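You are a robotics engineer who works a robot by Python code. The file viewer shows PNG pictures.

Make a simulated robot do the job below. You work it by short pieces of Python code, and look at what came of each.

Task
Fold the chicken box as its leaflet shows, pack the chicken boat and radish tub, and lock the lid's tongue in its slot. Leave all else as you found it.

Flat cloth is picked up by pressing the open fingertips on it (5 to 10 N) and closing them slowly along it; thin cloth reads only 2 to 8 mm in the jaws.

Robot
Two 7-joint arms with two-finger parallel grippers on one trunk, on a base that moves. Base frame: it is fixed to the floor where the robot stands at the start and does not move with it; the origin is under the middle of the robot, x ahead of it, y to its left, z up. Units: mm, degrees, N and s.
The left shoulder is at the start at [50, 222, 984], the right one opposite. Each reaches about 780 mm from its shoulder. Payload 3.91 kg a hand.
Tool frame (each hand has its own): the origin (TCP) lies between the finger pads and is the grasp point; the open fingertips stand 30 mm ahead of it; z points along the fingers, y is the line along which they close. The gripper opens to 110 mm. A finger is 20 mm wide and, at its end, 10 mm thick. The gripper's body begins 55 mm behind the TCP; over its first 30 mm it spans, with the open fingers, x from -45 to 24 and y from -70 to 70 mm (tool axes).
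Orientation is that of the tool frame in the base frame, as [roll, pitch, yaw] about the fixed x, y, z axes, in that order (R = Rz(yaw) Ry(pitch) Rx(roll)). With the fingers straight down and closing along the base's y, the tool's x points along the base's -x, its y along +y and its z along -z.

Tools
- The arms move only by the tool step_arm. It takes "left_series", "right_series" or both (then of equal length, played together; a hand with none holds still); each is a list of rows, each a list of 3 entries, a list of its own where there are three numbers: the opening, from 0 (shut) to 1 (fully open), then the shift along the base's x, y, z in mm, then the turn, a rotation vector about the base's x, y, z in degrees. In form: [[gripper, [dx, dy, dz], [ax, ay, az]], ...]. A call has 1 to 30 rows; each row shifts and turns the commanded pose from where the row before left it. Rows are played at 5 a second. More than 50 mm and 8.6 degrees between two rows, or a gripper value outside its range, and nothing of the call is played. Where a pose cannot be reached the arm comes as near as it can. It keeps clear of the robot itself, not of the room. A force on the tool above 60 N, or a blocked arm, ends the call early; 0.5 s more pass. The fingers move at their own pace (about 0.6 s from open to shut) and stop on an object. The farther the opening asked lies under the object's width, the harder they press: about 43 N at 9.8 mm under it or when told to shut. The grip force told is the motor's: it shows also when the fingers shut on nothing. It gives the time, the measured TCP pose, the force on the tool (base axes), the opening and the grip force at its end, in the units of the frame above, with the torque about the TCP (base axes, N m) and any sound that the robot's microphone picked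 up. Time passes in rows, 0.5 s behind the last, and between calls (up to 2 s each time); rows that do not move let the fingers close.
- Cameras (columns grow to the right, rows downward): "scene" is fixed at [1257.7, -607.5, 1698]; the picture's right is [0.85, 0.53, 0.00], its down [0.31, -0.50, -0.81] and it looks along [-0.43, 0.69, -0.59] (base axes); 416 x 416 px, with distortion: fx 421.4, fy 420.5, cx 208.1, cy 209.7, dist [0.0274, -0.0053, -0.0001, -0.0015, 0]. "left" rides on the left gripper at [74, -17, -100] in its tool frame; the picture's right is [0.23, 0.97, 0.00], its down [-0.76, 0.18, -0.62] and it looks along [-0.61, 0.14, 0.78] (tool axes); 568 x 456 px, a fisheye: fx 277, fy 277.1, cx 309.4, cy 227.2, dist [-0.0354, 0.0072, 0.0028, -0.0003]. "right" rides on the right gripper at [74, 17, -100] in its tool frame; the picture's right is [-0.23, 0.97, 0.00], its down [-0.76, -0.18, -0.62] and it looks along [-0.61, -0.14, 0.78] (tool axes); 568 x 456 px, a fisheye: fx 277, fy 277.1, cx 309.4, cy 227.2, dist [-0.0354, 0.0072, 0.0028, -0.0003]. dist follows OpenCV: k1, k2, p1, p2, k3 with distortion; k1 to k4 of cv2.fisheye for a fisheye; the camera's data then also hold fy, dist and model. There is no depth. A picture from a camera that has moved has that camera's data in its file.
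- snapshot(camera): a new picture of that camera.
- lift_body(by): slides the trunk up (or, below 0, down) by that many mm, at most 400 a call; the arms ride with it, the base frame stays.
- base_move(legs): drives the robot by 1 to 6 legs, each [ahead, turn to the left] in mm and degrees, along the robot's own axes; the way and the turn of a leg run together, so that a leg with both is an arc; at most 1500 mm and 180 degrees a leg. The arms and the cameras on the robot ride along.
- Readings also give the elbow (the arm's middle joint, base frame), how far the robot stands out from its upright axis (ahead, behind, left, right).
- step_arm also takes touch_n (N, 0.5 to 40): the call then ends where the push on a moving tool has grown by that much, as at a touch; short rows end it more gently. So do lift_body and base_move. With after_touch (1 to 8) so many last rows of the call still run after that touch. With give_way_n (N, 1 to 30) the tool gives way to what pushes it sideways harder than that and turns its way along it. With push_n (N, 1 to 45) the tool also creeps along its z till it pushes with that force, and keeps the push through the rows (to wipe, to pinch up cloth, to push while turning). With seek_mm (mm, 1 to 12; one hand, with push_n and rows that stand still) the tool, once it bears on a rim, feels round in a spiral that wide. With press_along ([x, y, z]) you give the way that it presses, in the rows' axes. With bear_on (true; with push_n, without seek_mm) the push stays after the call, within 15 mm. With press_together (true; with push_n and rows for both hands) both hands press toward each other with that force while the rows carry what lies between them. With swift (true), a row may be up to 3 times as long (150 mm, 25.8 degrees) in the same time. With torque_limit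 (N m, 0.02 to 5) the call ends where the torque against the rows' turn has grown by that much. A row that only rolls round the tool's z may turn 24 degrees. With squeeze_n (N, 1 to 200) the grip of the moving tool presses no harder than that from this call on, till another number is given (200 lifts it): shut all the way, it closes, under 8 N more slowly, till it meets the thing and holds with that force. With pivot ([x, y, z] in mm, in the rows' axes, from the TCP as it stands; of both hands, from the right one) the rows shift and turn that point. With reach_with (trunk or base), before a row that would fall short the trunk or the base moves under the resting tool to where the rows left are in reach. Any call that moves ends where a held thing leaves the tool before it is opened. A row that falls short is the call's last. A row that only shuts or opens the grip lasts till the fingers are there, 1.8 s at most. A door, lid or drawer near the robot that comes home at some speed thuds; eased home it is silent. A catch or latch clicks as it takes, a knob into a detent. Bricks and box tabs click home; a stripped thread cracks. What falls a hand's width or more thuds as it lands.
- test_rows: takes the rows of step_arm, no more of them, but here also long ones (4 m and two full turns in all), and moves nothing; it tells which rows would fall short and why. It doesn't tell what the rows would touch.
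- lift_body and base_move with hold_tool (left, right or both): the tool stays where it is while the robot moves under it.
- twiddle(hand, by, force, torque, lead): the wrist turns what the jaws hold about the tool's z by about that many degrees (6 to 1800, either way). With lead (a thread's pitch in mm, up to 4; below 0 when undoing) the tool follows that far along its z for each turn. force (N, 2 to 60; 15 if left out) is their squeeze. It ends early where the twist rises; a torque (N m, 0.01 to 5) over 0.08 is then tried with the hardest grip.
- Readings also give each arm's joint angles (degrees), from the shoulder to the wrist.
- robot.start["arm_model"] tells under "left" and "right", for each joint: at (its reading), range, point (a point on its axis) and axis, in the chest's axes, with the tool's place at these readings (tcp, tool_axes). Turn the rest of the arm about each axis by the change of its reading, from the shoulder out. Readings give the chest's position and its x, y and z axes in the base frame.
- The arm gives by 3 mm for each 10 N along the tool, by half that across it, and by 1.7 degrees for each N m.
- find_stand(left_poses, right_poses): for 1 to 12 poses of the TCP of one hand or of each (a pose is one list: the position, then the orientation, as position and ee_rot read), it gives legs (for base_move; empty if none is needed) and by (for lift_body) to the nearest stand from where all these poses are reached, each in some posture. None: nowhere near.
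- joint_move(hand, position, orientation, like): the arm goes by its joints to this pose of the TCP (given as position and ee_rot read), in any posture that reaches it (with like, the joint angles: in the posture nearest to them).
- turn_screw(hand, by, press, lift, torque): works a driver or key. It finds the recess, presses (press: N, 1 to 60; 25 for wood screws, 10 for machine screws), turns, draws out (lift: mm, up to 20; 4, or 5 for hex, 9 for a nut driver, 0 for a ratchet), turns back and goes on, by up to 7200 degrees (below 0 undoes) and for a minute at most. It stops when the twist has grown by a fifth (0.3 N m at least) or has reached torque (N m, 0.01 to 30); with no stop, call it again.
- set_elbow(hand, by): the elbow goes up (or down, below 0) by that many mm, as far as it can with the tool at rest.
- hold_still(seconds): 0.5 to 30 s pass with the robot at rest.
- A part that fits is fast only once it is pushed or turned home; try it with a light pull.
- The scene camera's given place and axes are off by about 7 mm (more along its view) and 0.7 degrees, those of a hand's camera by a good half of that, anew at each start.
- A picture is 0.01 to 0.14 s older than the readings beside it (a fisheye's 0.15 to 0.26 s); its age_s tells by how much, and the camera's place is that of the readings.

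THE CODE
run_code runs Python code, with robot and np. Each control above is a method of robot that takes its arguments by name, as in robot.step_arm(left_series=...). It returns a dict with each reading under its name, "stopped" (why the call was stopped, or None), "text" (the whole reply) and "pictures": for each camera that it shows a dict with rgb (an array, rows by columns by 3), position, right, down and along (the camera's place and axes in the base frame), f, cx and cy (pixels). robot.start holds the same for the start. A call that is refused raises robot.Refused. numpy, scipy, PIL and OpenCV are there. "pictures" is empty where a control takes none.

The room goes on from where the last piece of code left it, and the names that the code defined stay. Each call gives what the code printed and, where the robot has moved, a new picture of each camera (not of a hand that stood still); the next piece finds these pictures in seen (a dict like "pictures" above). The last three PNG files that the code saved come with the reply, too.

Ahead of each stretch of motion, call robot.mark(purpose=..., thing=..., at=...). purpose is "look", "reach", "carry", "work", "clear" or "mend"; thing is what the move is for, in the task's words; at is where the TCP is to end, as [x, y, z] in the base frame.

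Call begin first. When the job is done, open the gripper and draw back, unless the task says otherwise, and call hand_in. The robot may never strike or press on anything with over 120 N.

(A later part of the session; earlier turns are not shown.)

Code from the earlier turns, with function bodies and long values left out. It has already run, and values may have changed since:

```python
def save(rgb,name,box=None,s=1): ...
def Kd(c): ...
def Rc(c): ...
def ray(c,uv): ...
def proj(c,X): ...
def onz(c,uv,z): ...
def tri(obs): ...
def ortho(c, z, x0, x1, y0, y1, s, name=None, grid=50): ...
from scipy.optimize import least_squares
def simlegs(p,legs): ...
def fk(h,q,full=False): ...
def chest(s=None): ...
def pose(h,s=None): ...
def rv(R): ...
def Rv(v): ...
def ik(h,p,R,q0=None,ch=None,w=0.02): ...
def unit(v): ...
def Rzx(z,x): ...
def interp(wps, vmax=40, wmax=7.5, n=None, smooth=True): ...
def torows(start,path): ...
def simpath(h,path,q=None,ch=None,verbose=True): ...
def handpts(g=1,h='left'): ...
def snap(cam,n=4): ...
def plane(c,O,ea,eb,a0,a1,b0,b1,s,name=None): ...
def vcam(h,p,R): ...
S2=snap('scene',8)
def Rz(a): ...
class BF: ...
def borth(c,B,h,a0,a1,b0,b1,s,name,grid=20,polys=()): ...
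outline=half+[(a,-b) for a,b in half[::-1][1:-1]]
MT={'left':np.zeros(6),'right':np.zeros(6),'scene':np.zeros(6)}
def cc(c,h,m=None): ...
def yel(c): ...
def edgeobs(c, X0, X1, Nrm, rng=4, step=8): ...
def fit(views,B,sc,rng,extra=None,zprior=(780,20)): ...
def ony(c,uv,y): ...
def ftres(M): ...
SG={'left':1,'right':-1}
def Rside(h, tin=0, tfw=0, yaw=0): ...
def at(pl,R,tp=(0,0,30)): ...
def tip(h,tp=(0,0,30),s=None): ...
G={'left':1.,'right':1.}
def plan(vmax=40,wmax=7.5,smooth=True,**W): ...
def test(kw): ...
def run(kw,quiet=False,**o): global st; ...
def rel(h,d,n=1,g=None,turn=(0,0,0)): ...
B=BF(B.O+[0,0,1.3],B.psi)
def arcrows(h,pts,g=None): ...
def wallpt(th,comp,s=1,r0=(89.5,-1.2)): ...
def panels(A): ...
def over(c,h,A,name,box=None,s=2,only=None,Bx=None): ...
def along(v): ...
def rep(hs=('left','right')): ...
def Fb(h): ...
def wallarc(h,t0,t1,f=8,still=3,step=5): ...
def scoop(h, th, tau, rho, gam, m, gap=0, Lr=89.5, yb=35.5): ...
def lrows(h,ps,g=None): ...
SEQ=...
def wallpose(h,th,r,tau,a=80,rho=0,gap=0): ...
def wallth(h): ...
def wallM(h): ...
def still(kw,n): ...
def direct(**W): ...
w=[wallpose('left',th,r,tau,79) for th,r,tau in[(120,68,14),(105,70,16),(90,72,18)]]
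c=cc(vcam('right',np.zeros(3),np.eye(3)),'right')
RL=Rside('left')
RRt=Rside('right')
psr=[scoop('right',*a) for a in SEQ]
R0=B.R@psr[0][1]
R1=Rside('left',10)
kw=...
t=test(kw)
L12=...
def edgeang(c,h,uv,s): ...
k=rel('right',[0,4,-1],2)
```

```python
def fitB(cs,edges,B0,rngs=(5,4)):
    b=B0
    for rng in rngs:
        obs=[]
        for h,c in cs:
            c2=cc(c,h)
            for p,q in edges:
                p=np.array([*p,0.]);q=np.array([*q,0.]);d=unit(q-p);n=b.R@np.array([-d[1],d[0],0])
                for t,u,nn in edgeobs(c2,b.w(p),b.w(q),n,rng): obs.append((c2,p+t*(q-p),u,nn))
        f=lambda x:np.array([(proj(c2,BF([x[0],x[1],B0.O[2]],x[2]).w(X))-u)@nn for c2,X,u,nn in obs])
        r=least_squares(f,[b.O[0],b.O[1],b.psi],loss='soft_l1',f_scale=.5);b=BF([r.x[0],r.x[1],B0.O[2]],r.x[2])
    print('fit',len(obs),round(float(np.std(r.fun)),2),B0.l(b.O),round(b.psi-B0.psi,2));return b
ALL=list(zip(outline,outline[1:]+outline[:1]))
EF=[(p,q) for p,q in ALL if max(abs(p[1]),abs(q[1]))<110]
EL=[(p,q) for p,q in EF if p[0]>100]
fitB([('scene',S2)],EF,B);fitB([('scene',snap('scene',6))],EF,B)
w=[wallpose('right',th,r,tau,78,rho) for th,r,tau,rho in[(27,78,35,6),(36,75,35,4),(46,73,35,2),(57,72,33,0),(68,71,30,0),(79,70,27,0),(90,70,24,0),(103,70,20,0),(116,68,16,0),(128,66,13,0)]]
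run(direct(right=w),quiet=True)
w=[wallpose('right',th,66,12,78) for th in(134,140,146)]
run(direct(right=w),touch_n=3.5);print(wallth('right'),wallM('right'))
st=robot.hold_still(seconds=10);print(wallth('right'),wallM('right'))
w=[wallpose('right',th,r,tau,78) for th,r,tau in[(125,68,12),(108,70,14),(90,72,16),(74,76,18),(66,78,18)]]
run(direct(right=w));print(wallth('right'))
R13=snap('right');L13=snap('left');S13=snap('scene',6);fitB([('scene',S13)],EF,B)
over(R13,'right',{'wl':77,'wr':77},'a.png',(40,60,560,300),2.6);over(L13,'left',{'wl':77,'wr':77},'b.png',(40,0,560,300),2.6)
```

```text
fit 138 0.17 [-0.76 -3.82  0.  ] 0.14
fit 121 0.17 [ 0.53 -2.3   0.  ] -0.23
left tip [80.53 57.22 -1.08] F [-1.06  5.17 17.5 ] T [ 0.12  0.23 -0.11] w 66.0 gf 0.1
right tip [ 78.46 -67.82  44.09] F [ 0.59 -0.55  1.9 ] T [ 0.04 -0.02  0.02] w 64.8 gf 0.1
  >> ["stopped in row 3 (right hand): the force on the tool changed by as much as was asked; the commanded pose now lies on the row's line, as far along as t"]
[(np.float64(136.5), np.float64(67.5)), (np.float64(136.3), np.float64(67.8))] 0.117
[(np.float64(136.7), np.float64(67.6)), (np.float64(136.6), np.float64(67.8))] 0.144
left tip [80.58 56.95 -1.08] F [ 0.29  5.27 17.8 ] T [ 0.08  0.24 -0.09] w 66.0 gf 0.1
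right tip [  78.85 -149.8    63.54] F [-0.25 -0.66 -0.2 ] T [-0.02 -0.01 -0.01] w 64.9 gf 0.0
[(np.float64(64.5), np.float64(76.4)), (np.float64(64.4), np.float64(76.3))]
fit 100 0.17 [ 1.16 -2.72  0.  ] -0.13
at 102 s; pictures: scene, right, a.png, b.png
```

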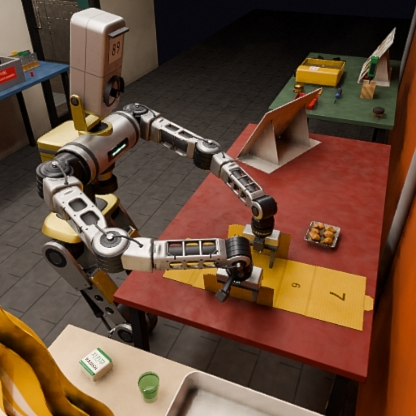

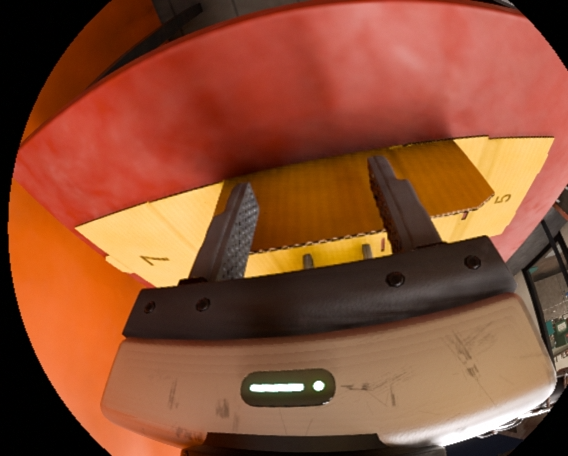

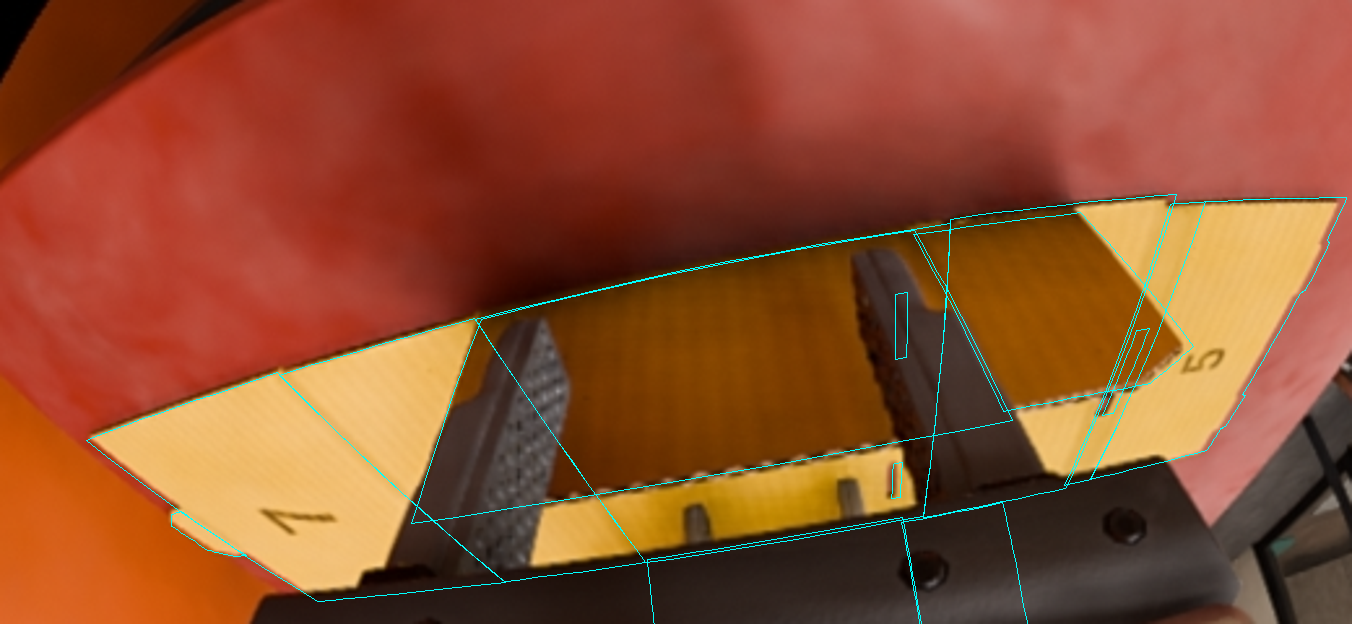

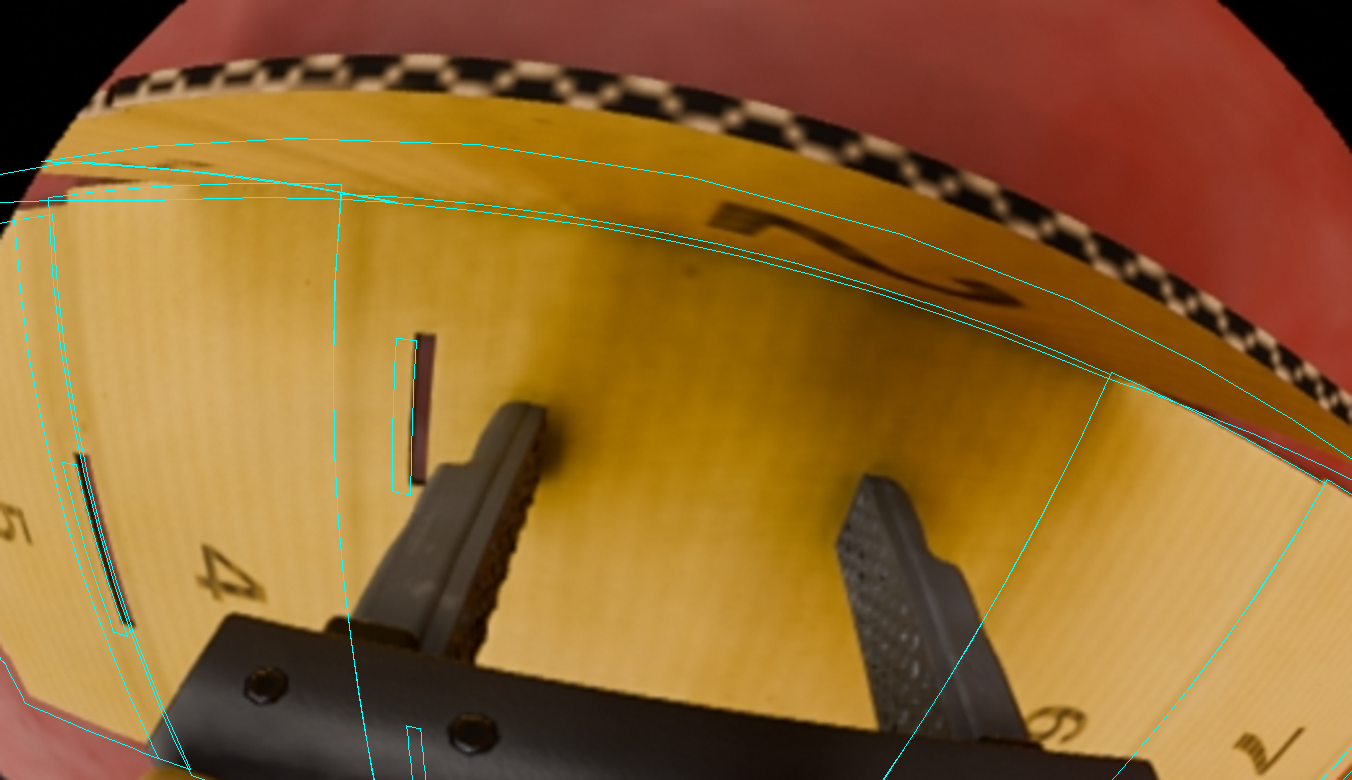

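```python
Bs=fitB([('scene',S13)],EF,B)
B=BF(B.w([2,.7,0]),B.psi-.15)
MT['scene'][:3]+=Rc(S13).T@(B.O-Bs.O);fitB([('scene',S13)],EF,B)
RL=Rside('left');RRt=Rside('right')
def earpose(h,e,rho,c=12,gap=0):
    s=SG[h];t=np.radians(e);a=13-rho*np.cos(t)-1.5*np.sin(t);b=106-rho*np.sin(t)+1.5*np.cos(t)+gap
    R=Rside(h);return at([a-41,s*(b+(10 if e<=90 else -10)),c],R),R,G[h]
EAR1=[(0,45,12,12),(0,45,12,2),(15,45),(30,45),(45,45),(60,46),(75,47),(90,48),(105,31),(120,35)]
EAR2=[(130,37),(140,39),(150,40)]
R1=Rside('right',10)
kw,_=plan(vmax=30,right=[(at([0,-150,40],R1),R1,.6),earpose('right',0,45,12,30)]);print(test(kw))
robot.mark(purpose='reach',thing='chicken box: right ear',at=earpose('right',0,45,12,30)[0].tolist())
run(kw,quiet=True)
robot.mark(purpose='work',thing='chicken box: fold the right ear in',at=earpose('right',140,39)[0].tolist())
run(direct(right=[earpose('right',*a) for a in EAR1]),touch_n=10)
R14=snap('right');S14=snap('scene',6)
over(R14,'right',{'wl':76,'wr':76,'er':120},'a.png',(40,0,560,300),2.6);over(S14,'scene',{'wl':76,'wr':76,'er':120},'b.png',(150,200,390,350),5)
```

```text
fit 100 0.17 [ 1.16 -2.72  0.  ] -0.13
fit 100 0.17 [ 0. -0.  0.] 0.02
every row is in reach
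left tip [78.81 56.84 -1.08] F [ 0.15  5.61 17.8 ] T [ 0.11  0.23 -0.13] w 66.0 gf 0.0
right tip [ -72.42 -101.85   11.62] F [-1.51 -3.04 -1.  ] T [-0.05  0.04 -0.17] w 64.9 gf 0.1
  >> ["stopped in row 5 (right hand): the force on the tool changed by as much as was asked; the commanded pose now lies on the row's line, as far along as t"]
at 107 s; pictures: scene, right, a.png, b.png
```

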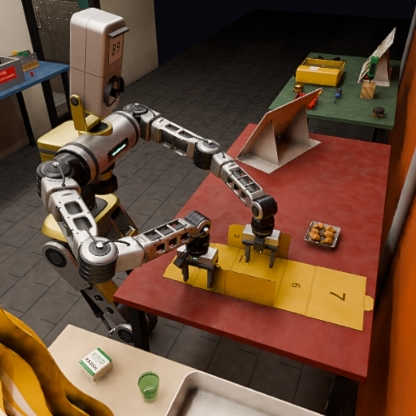

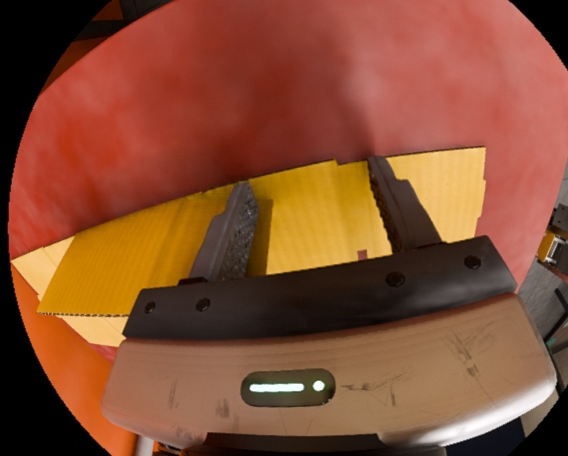

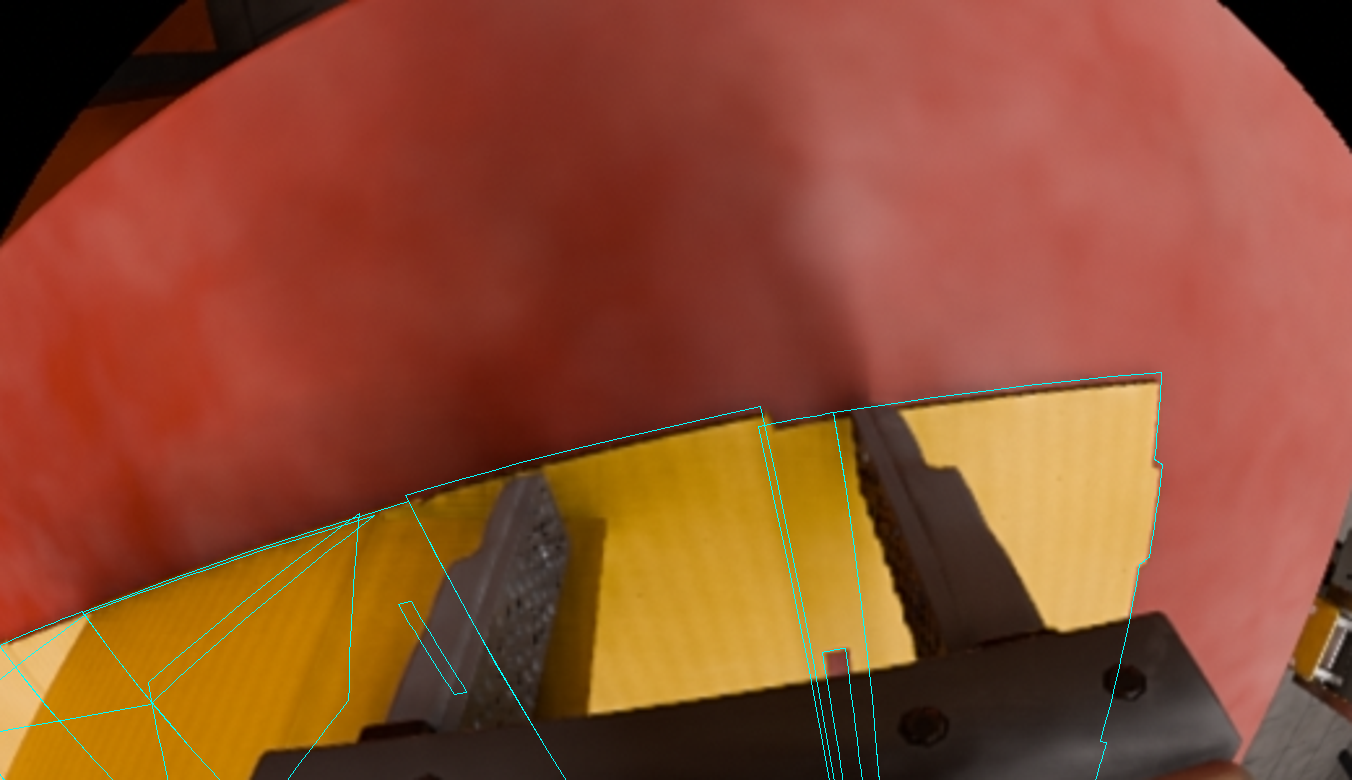

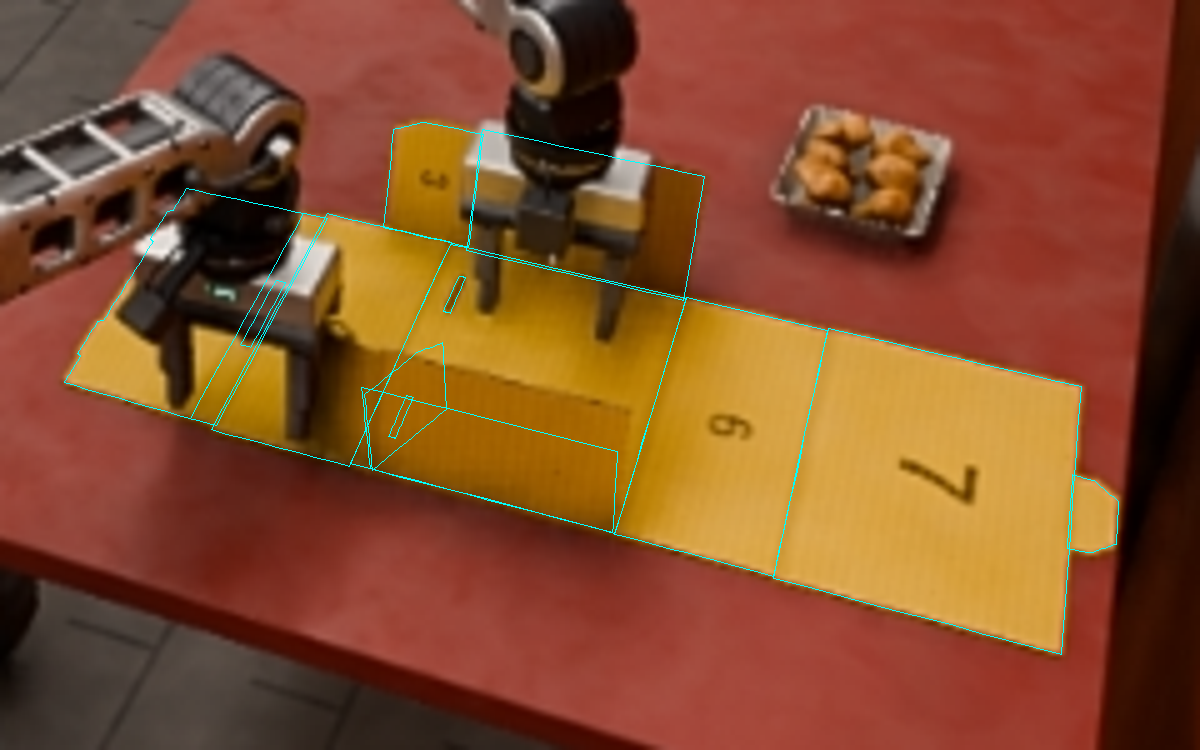

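```python
robot.mark(purpose='mend',thing='chicken box: fold the right ear in',at=earpose('right',0,50,3.5,1)[0].tolist())
run(direct(right=[earpose('right',0,47,11,1),earpose('right',0,50,3.5,1)]))
robot.mark(purpose='work',thing='chicken box: fold the right ear in',at=earpose('right',140,39)[0].tolist())
EAR1=[(8,50,3.5),(18,50,4.3),(30,50,5.5),(45,50,7),(60,50,9),(75,50,10.5),(90,50,12),(105,32,12),(120,35,12)]
run(direct(right=[earpose('right',*a) for a in EAR1]),touch_n=12)
R14=snap('right');S14=snap('scene',6)
over(R14,'right',{'wl':76,'wr':76,'er':120},'a.png',(40,0,560,300),2.6);over(S14,'scene',{'wl':76,'wr':76,'er':120},'b.png',(150,200,390,350),5)
```

```text
left tip [78.79 56.74 -1.08] F [ 0.76  6.49 18.2 ] T [ 0.08  0.23 -0.1 ] w 66.0 gf 0.0
right tip [ -77.2  -117.39    4.62] F [ 0.04  0.19 -0.5 ] T [ 0.01 -0.02 -0.04] w 64.9 gf 0.2
left tip [78.93 56.91 -1.08] F [ 1.45  5.92 18.1 ] T [ 0.12  0.23 -0.13] w 66.0 gf 0.0
right tip [-75.17 -96.52   6.02] F [-0.05 -1.12 -0.2 ] T [ 0.05 -0.03 -0.03] w 64.9 gf 0.0
  >> ["stopped in row 4 (right hand): the force on the tool changed by as much as was asked; the commanded pose now lies on the row's line, as far along as t"]
at 110 s; pictures: scene, right, a.png, b.png
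```

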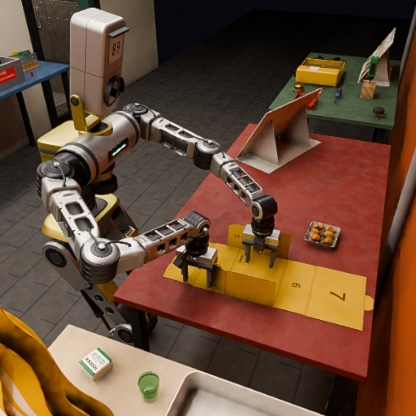

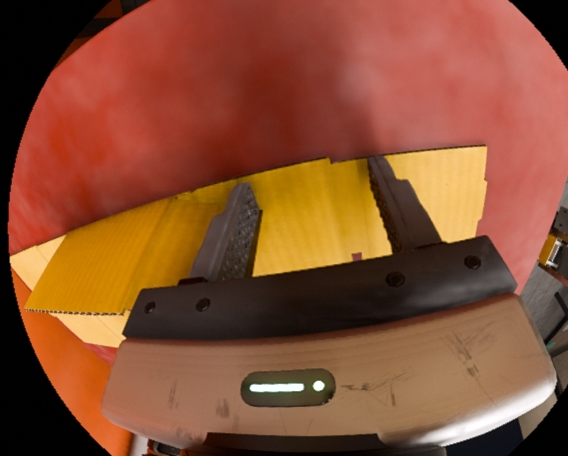

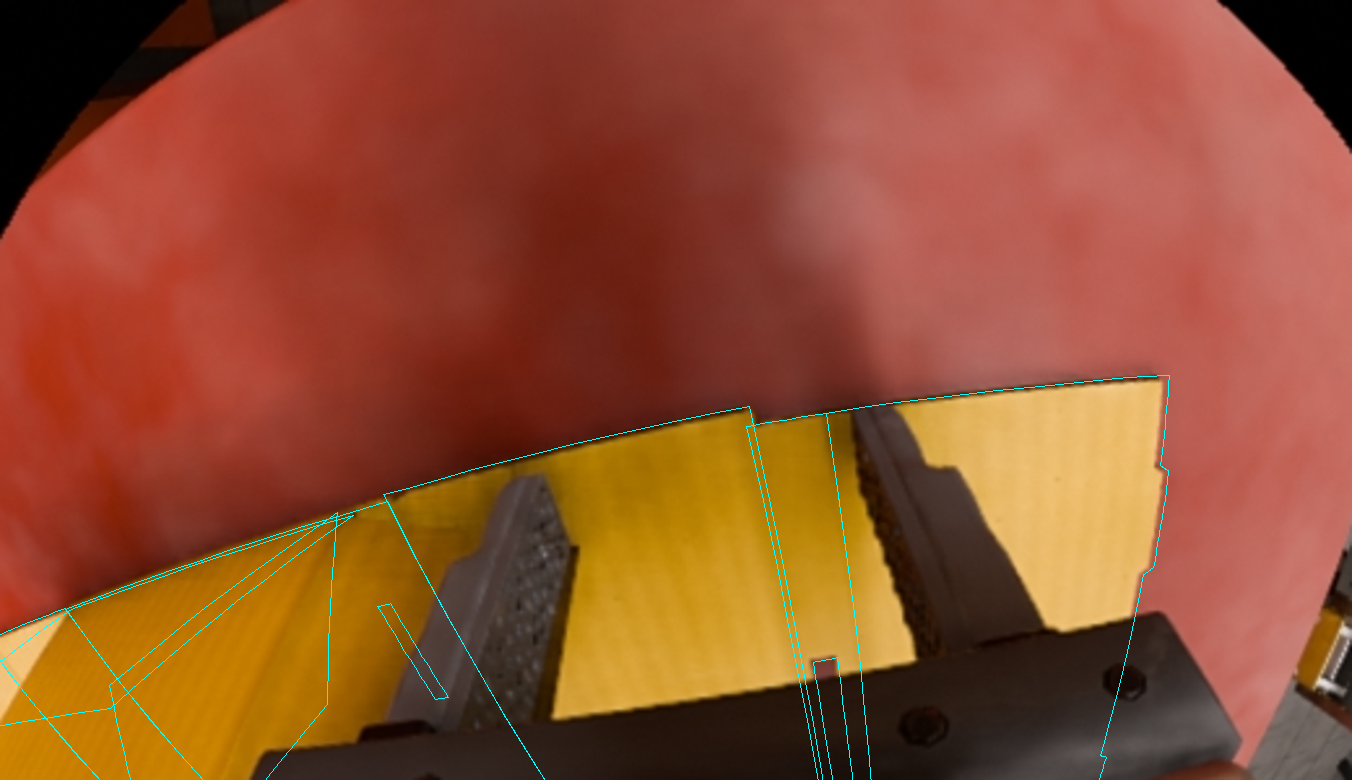

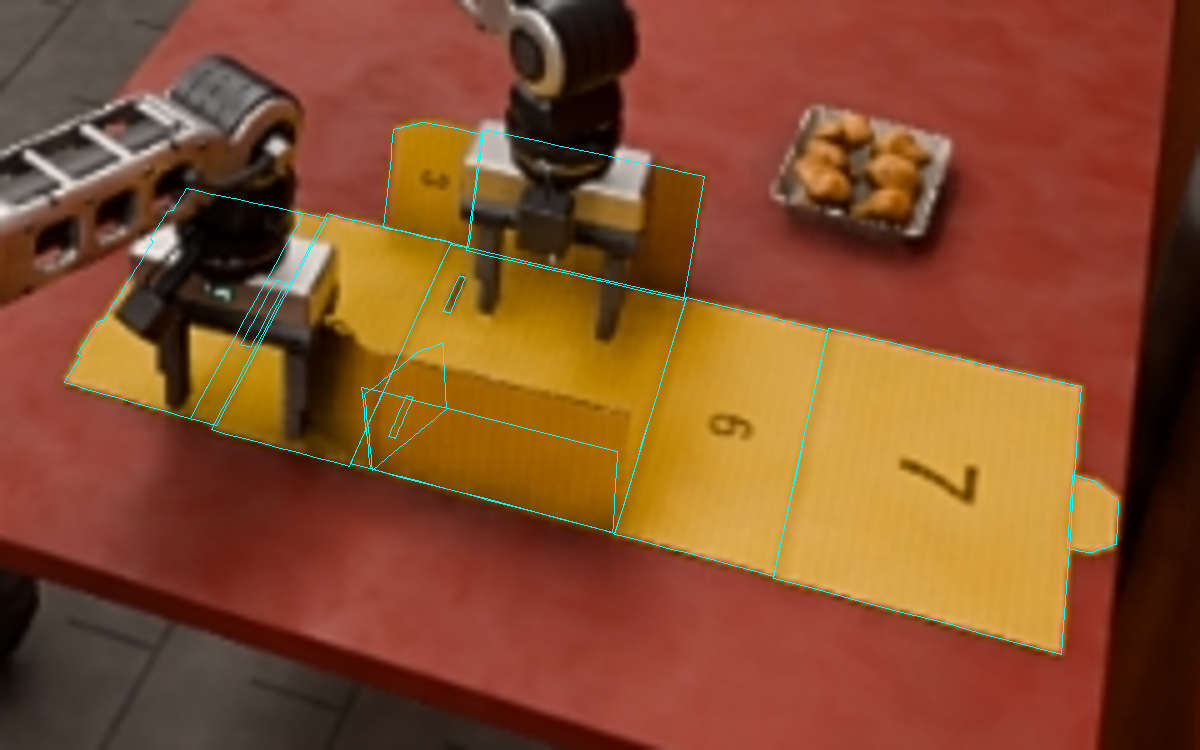

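```python
def onc(c,h,uv,z=0): return B.l(onz(cc(c,h),uv,B.O[2]+z))
for z in(-3,0,3):print(onc(R14,'right',(262,210),z))
print(edgeang(R14,'right',(100,311),-1),edgeang(S14,'scene',(150+620/5-.5,200+410/5-.5),-1))
over(R14,'right',None,'a.png',(130,160,310,320),7);over(R14,'right',{'wl':76,'wr':102,'er':22},'b.png',(130,160,310,320),7)
over(S14,'scene',None,'c.png',(175,245,265,305),14)
```

```text
[-40.86 -80.11  -3.  ]
[-41.95 -81.98   0.  ]
[-43.04 -83.86   3.  ]
[164.0, 91.6] [173.4, 96.0]
at 110 s; pictures: a.png, b.png, c.png
```

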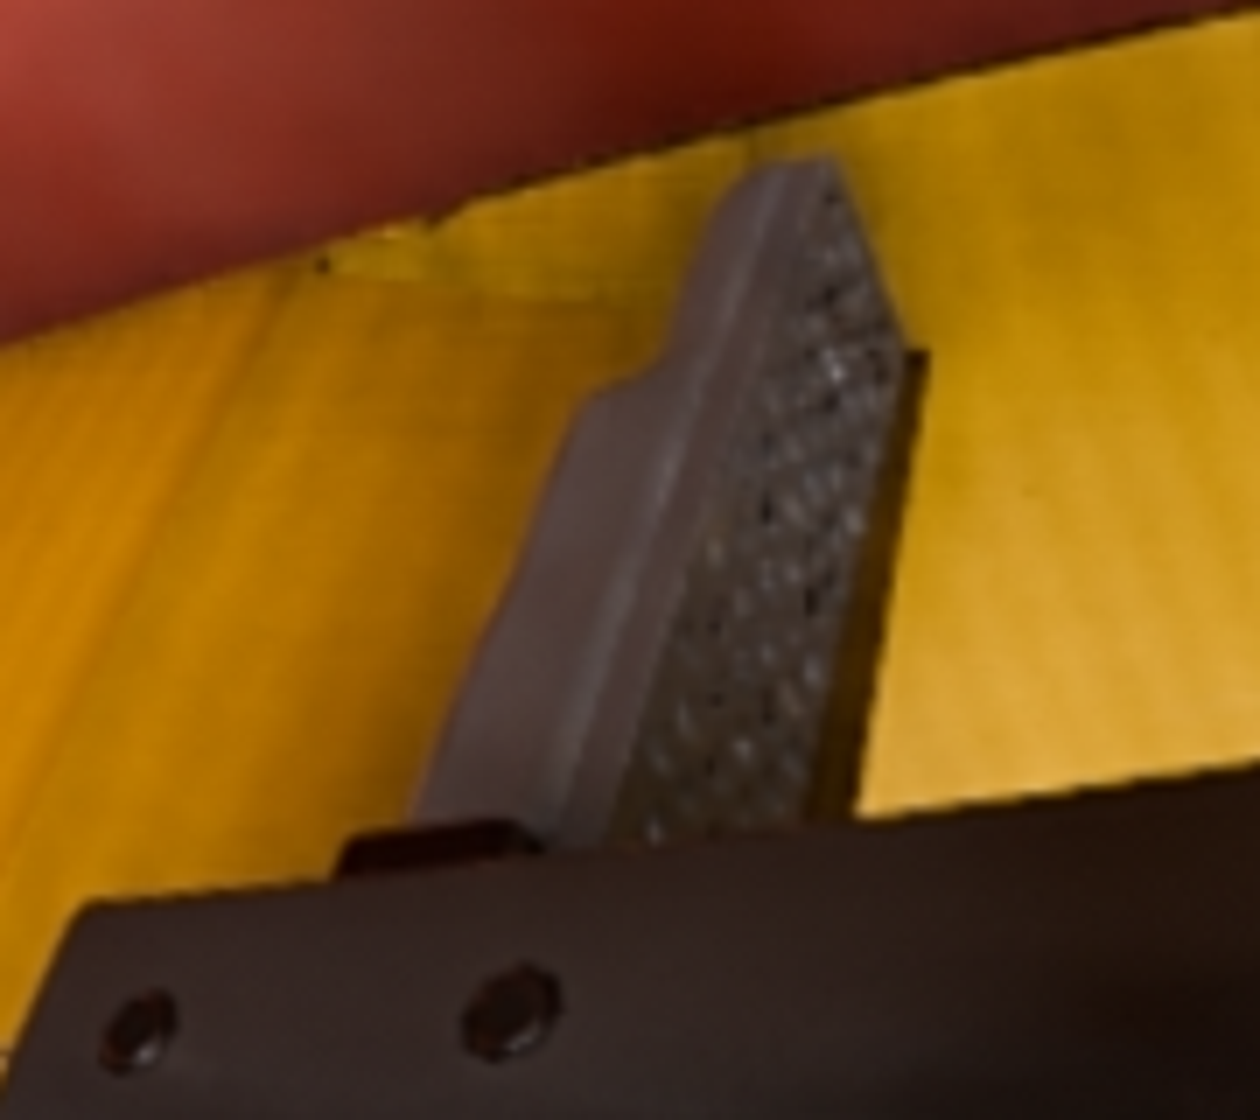

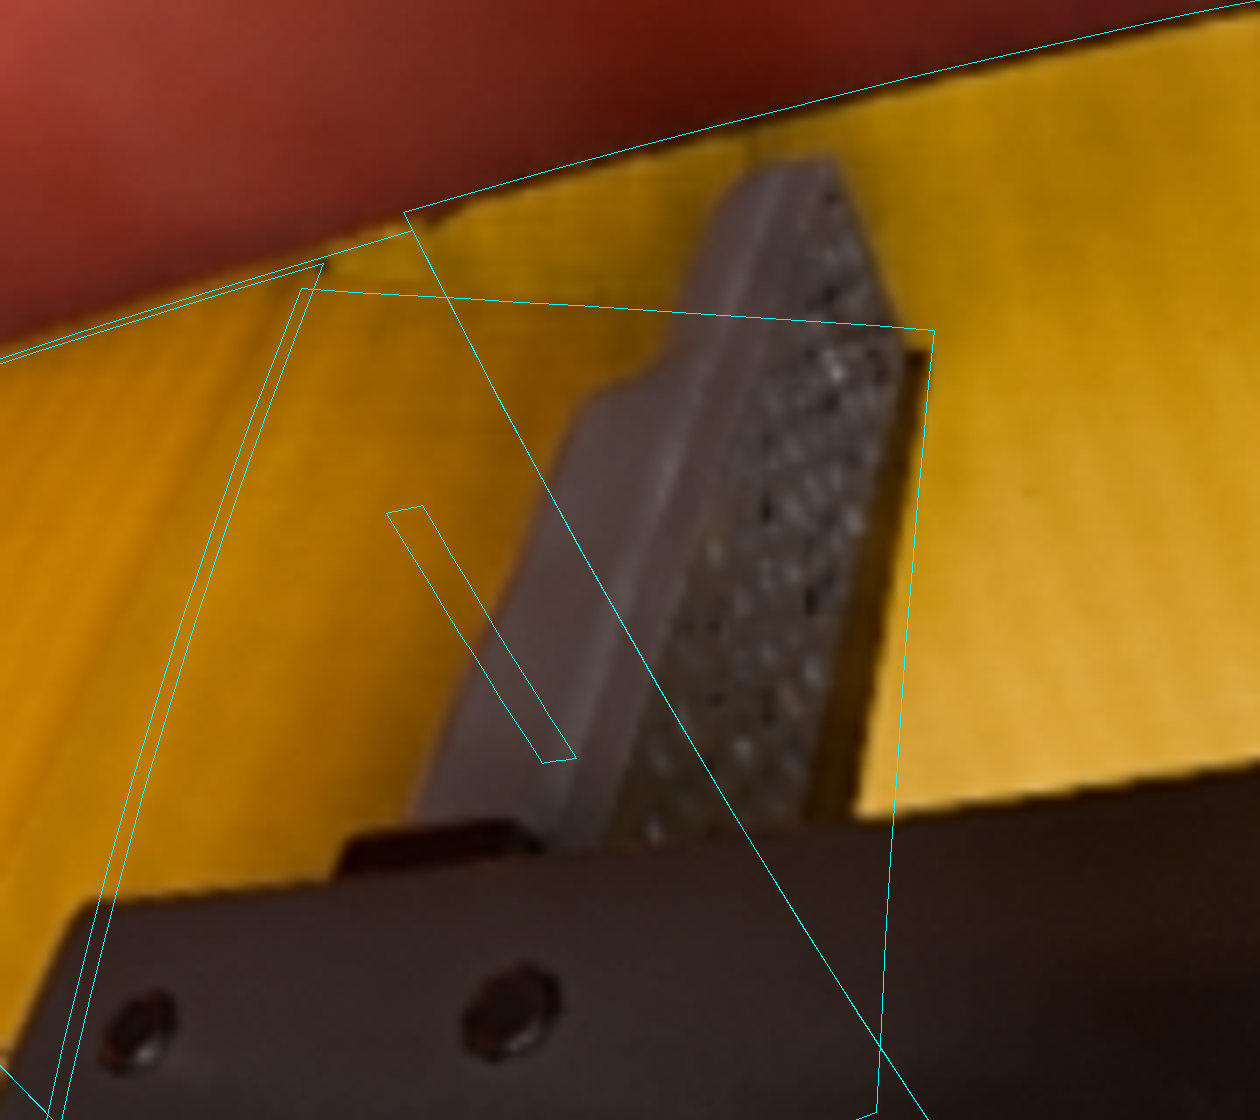

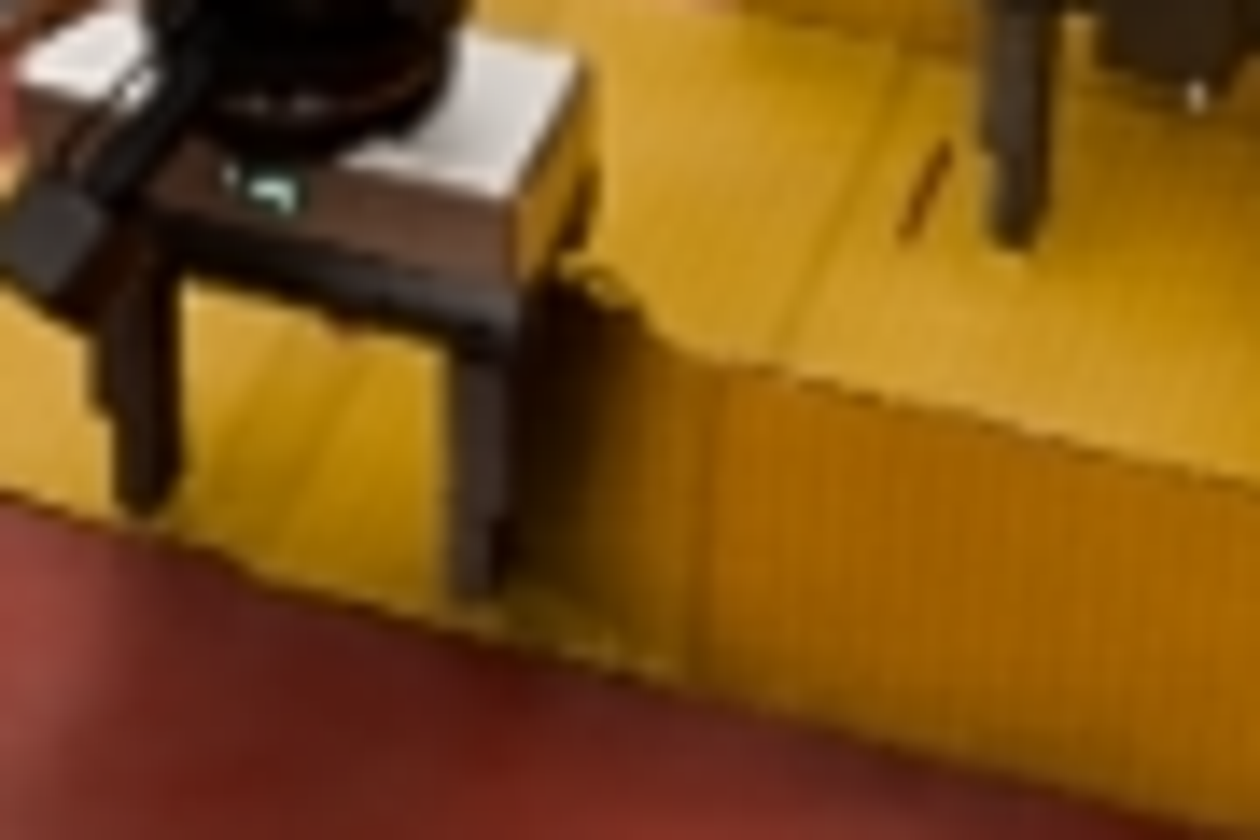

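```python
def earpose(h,e,rho,c=12,gap=0,tau=0):
    s=SG[h];t=np.radians(e);a=13-rho*np.cos(t)-1.5*np.sin(t);b=106-rho*np.sin(t)+1.5*np.cos(t)+gap
    R=Rside(h,tau);return at([a-41,s*b,c],R,(-10 if e<=90 else 10,0,30)),R,G[h]
EAR1=[(22,50,7.5,0,8),(24,49,9,0,15),(34,48,10.5,0,15),(46,48,12,0,15),(60,48,14,0,12),(75,48,15,0,6),(90,48,15,0,0),(105,32,15),(120,35,15)]
run(direct(right=[earpose('right',*a) for a in EAR1]),touch_n=12)
R14=snap('right');S14=snap('scene',6)
over(R14,'right',{'wl':76,'wr':76,'er':120},'a.png',(40,0,560,300),2.6);over(S14,'scene',{'wl':76,'wr':76,'er':120},'b.png',(150,200,390,350),5)
```

```text
left tip [78.91 56.76 -1.08] F [ 2.1   5.16 17.4 ] T [ 0.09  0.26 -0.08] w 66.0 gf 0.0
right tip [-12.26 -64.82  16.12] F [-2.03 -0.36 -0.3 ] T [-0.01  0.   -0.04] w 64.8 gf 0.0
at 114 s; pictures: scene, right, a.png, b.png
```

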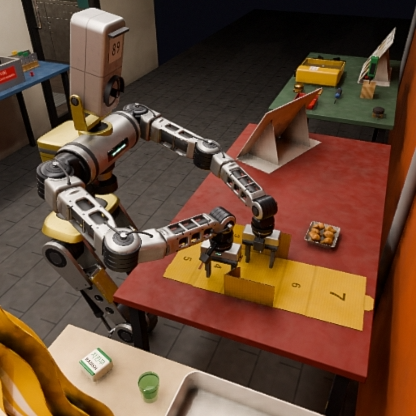

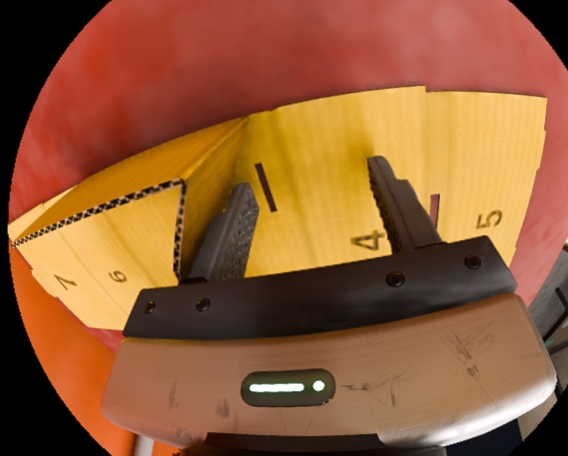

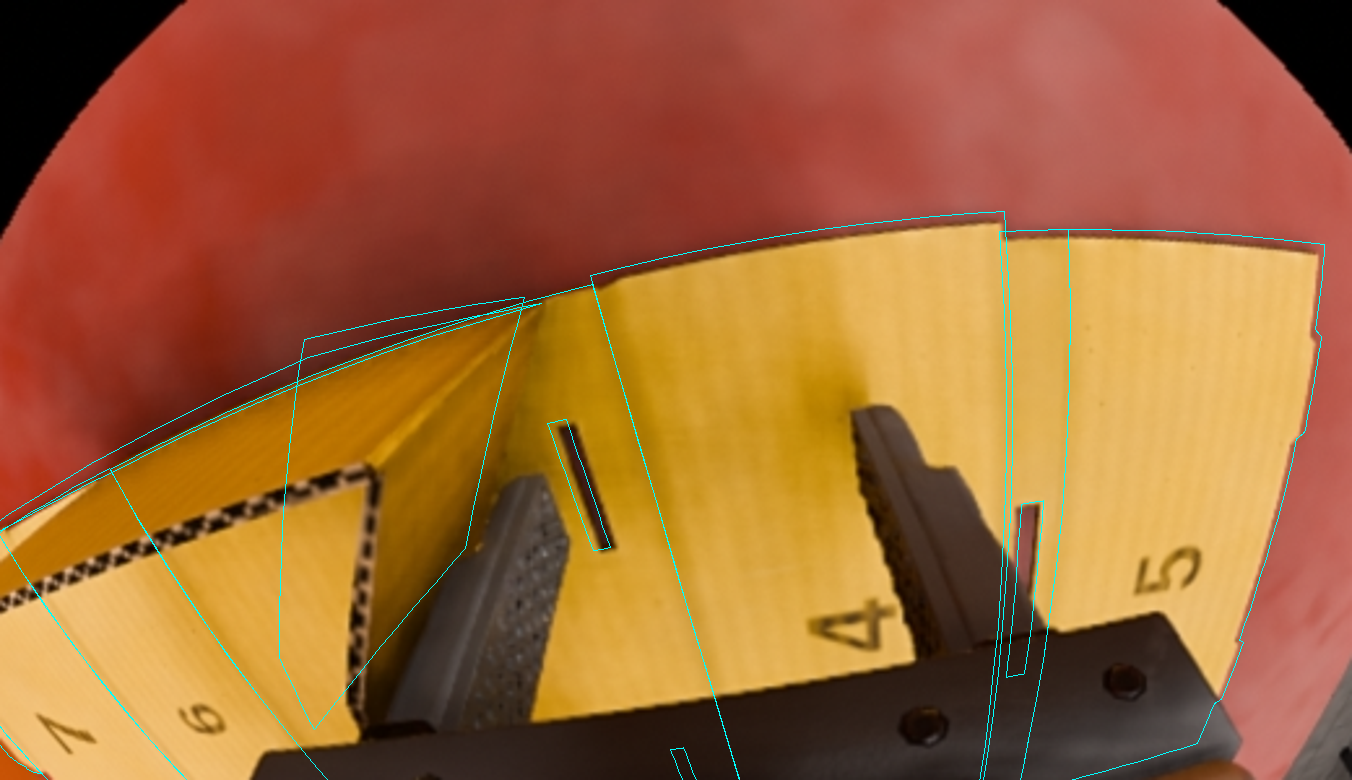

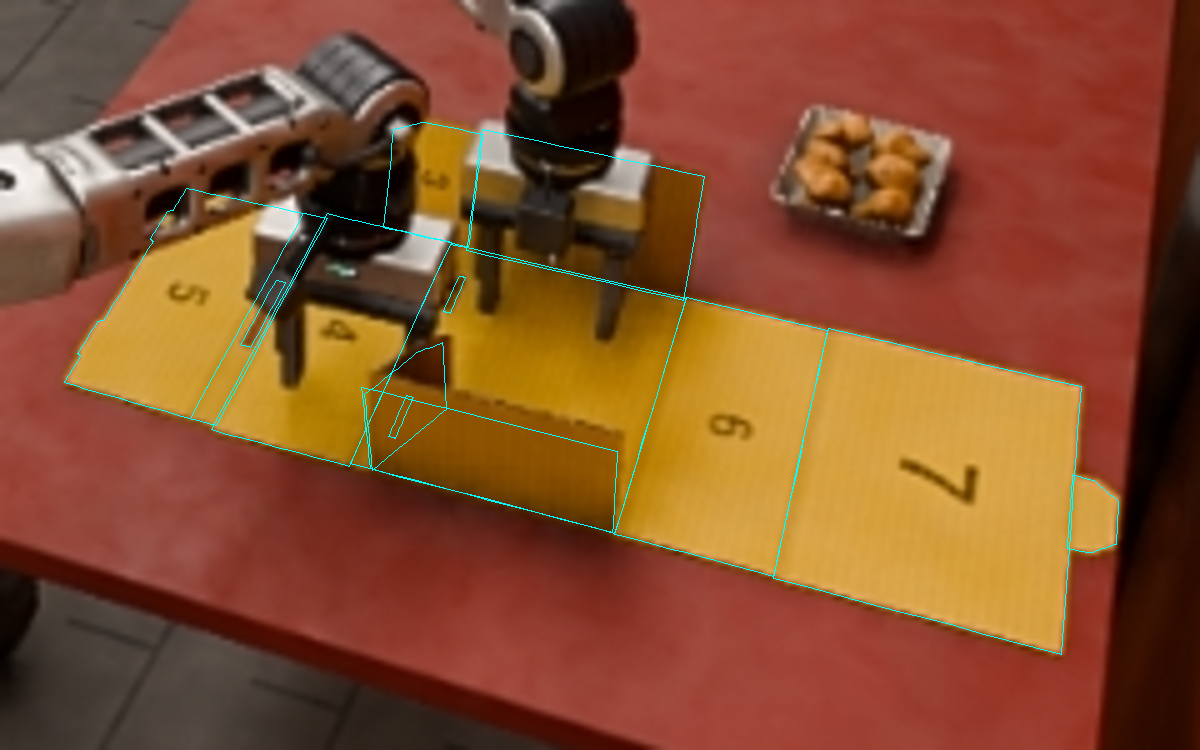

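```python
EAR2=[(128,37,13),(136,39,11),(146,40,9)]
run(direct(right=[earpose('right',*a) for a in EAR2]),touch_n=4)
robot.mark(purpose='work',thing='chicken box: hold the floor panel down',at=(pose('right')[0]-[0,0,10]).tolist())
run(rel('right',[-1,0,-18],5),touch_n=5)
R1=Rside('left',8)
kw,paths=plan(vmax=30,left=[(at([78,57,60],RL),RL,.6),(at([60,70,115],RL),RL,.6),(at([-10,135,122],RL),RL,.6),(at([-60,160,80],R1),R1,.6),(at([-76,150,45],Rside('left',15)),Rside('left',15),.6)])
t=test(kw);print(t)
if abs(tip('right')[2])<2 and 'short' not in t:
    run(rel('right',[0,0,0],4),push_n=15,bear_on=True,quiet=True)
    robot.mark(purpose='reach',thing='chicken box: left ear',at=earpose('left',0,49,9,5,15)[0].tolist())
    run(kw)
L15=snap('left');over(L15,'left',{'wl':76,'wr':85,'er':138},'a.png',(40,0,560,300),2.6)
```

```text
left tip [78.91 56.76 -1.08] F [ 1.17  4.66 17.9 ] T [ 0.1   0.25 -0.06] w 66.0 gf 0.1
right tip [  5.17 -71.13   6.62] F [-1.16  1.19  0.7 ] T [ 0.02 -0.01  0.05] w 64.8 gf 0.1
left tip [78.89 56.66 -1.08] F [ 0.84  5.04 18.3 ] T [ 0.08  0.26 -0.12] w 66.0 gf 0.0
right tip [  3.73 -70.7    0.52] F [-1.08  0.66  2.  ] T [-0.04  0.01 -0.01] w 64.8 gf 0.1
  >> ["stopped in row 4 (right hand): the force on the tool changed by as much as was asked; the commanded pose now lies on the row's line, as far along as t"]
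every row is in reach
left tip [-77.52 146.18  34.6 ] F [ 0.49 -0.11 -0.3 ] T [ 0.01  0.01 -0.03] w 66.0 gf 0.1
right tip [  3.8  -70.68   0.22] F [-3.14 -1.64 15.3 ] T [-0.13  0.19 -0.01] w 64.9 gf 0.1
at 121 s; pictures: scene, right, left, a.png
```

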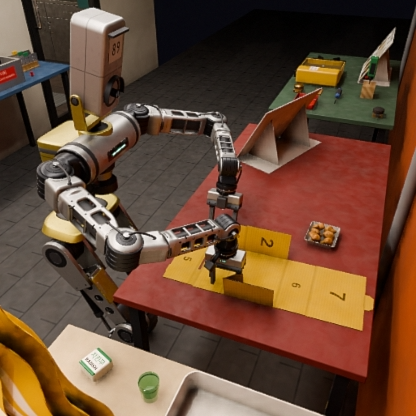

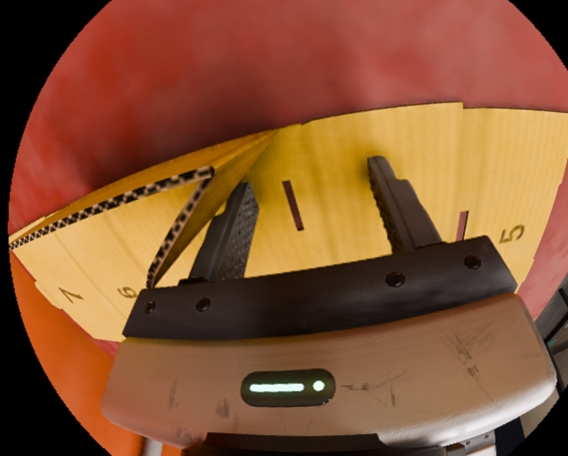

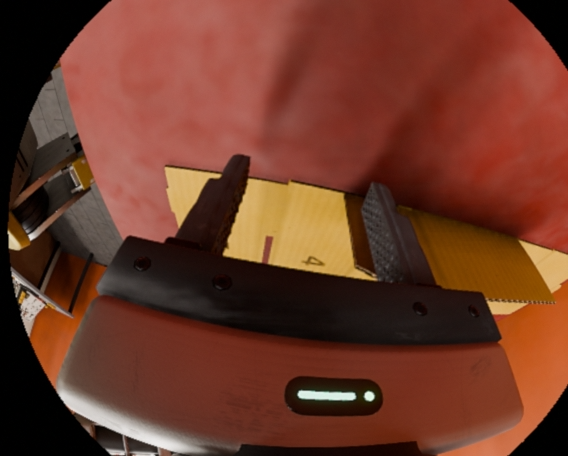

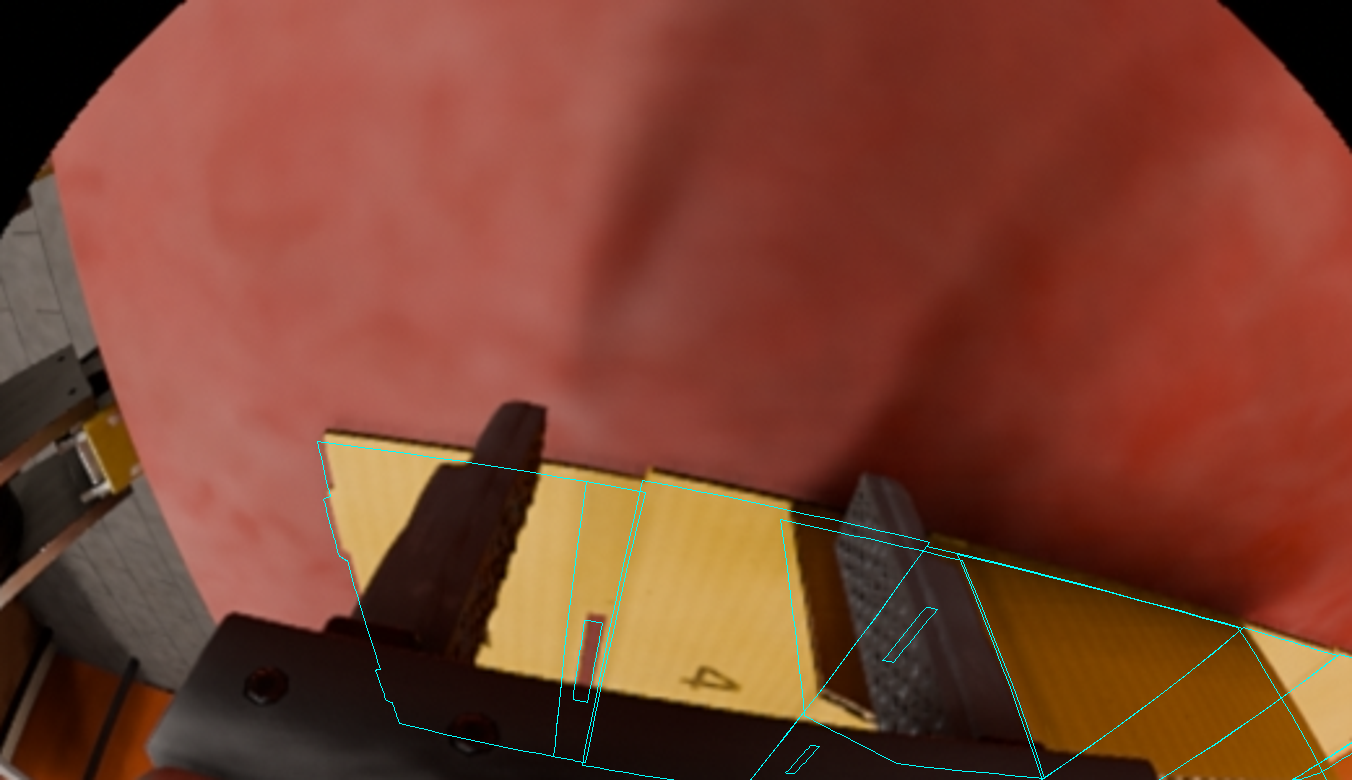

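```python
S15=snap('scene',6)
print(edgeang(L15,'left',(520,300),1));over(S15,'scene',{'wl':76,'wr':85,'er':138},'b.png',(150,200,390,350),5)
B=fitB([('scene',S15)],EF,B)
robot.mark(purpose='work',thing='chicken box: fold the left ear in',at=earpose('left',140,39)[0].tolist())
run(direct(left=[earpose('left',0,49,20,16,15),earpose('left',0,49,8,6,15)]),quiet=True)
EAR1=[(0,49,8,0,15),(12,49,8.3,0,15),(24,49,9.5,0,15),(34,48,11,0,15),(46,48,12.5,0,15),(60,48,14,0,12),(75,48,15,0,6),(90,48,15,0,0),(105,32,15),(120,35,15),(130,37,13),(138,39,12),(146,40,11)]
run(direct(left=[earpose('left',*a) for a in EAR1]),touch_n=12)
L15=snap('left');over(L15,'left',{'wl':85,'wr':85,'er':138,'el':140},'a.png',(40,0,560,300),2.6)
```

```text
[160.4, 72.0]
fit 111 0.48 [0.45 0.49 0.  ] -0.0
left tip [ 2.57 72.21 10.62] F [-0.01 -0.51  1.3 ] T [-0.01 -0.07 -0.02] w 65.9 gf 0.0
right tip [  3.77 -71.1    0.22] F [-2.51 -0.66 15.5 ] T [-0.1   0.16 -0.07] w 64.9 gf 0.1
at 128 s; pictures: scene, left, b.png, a.png
```

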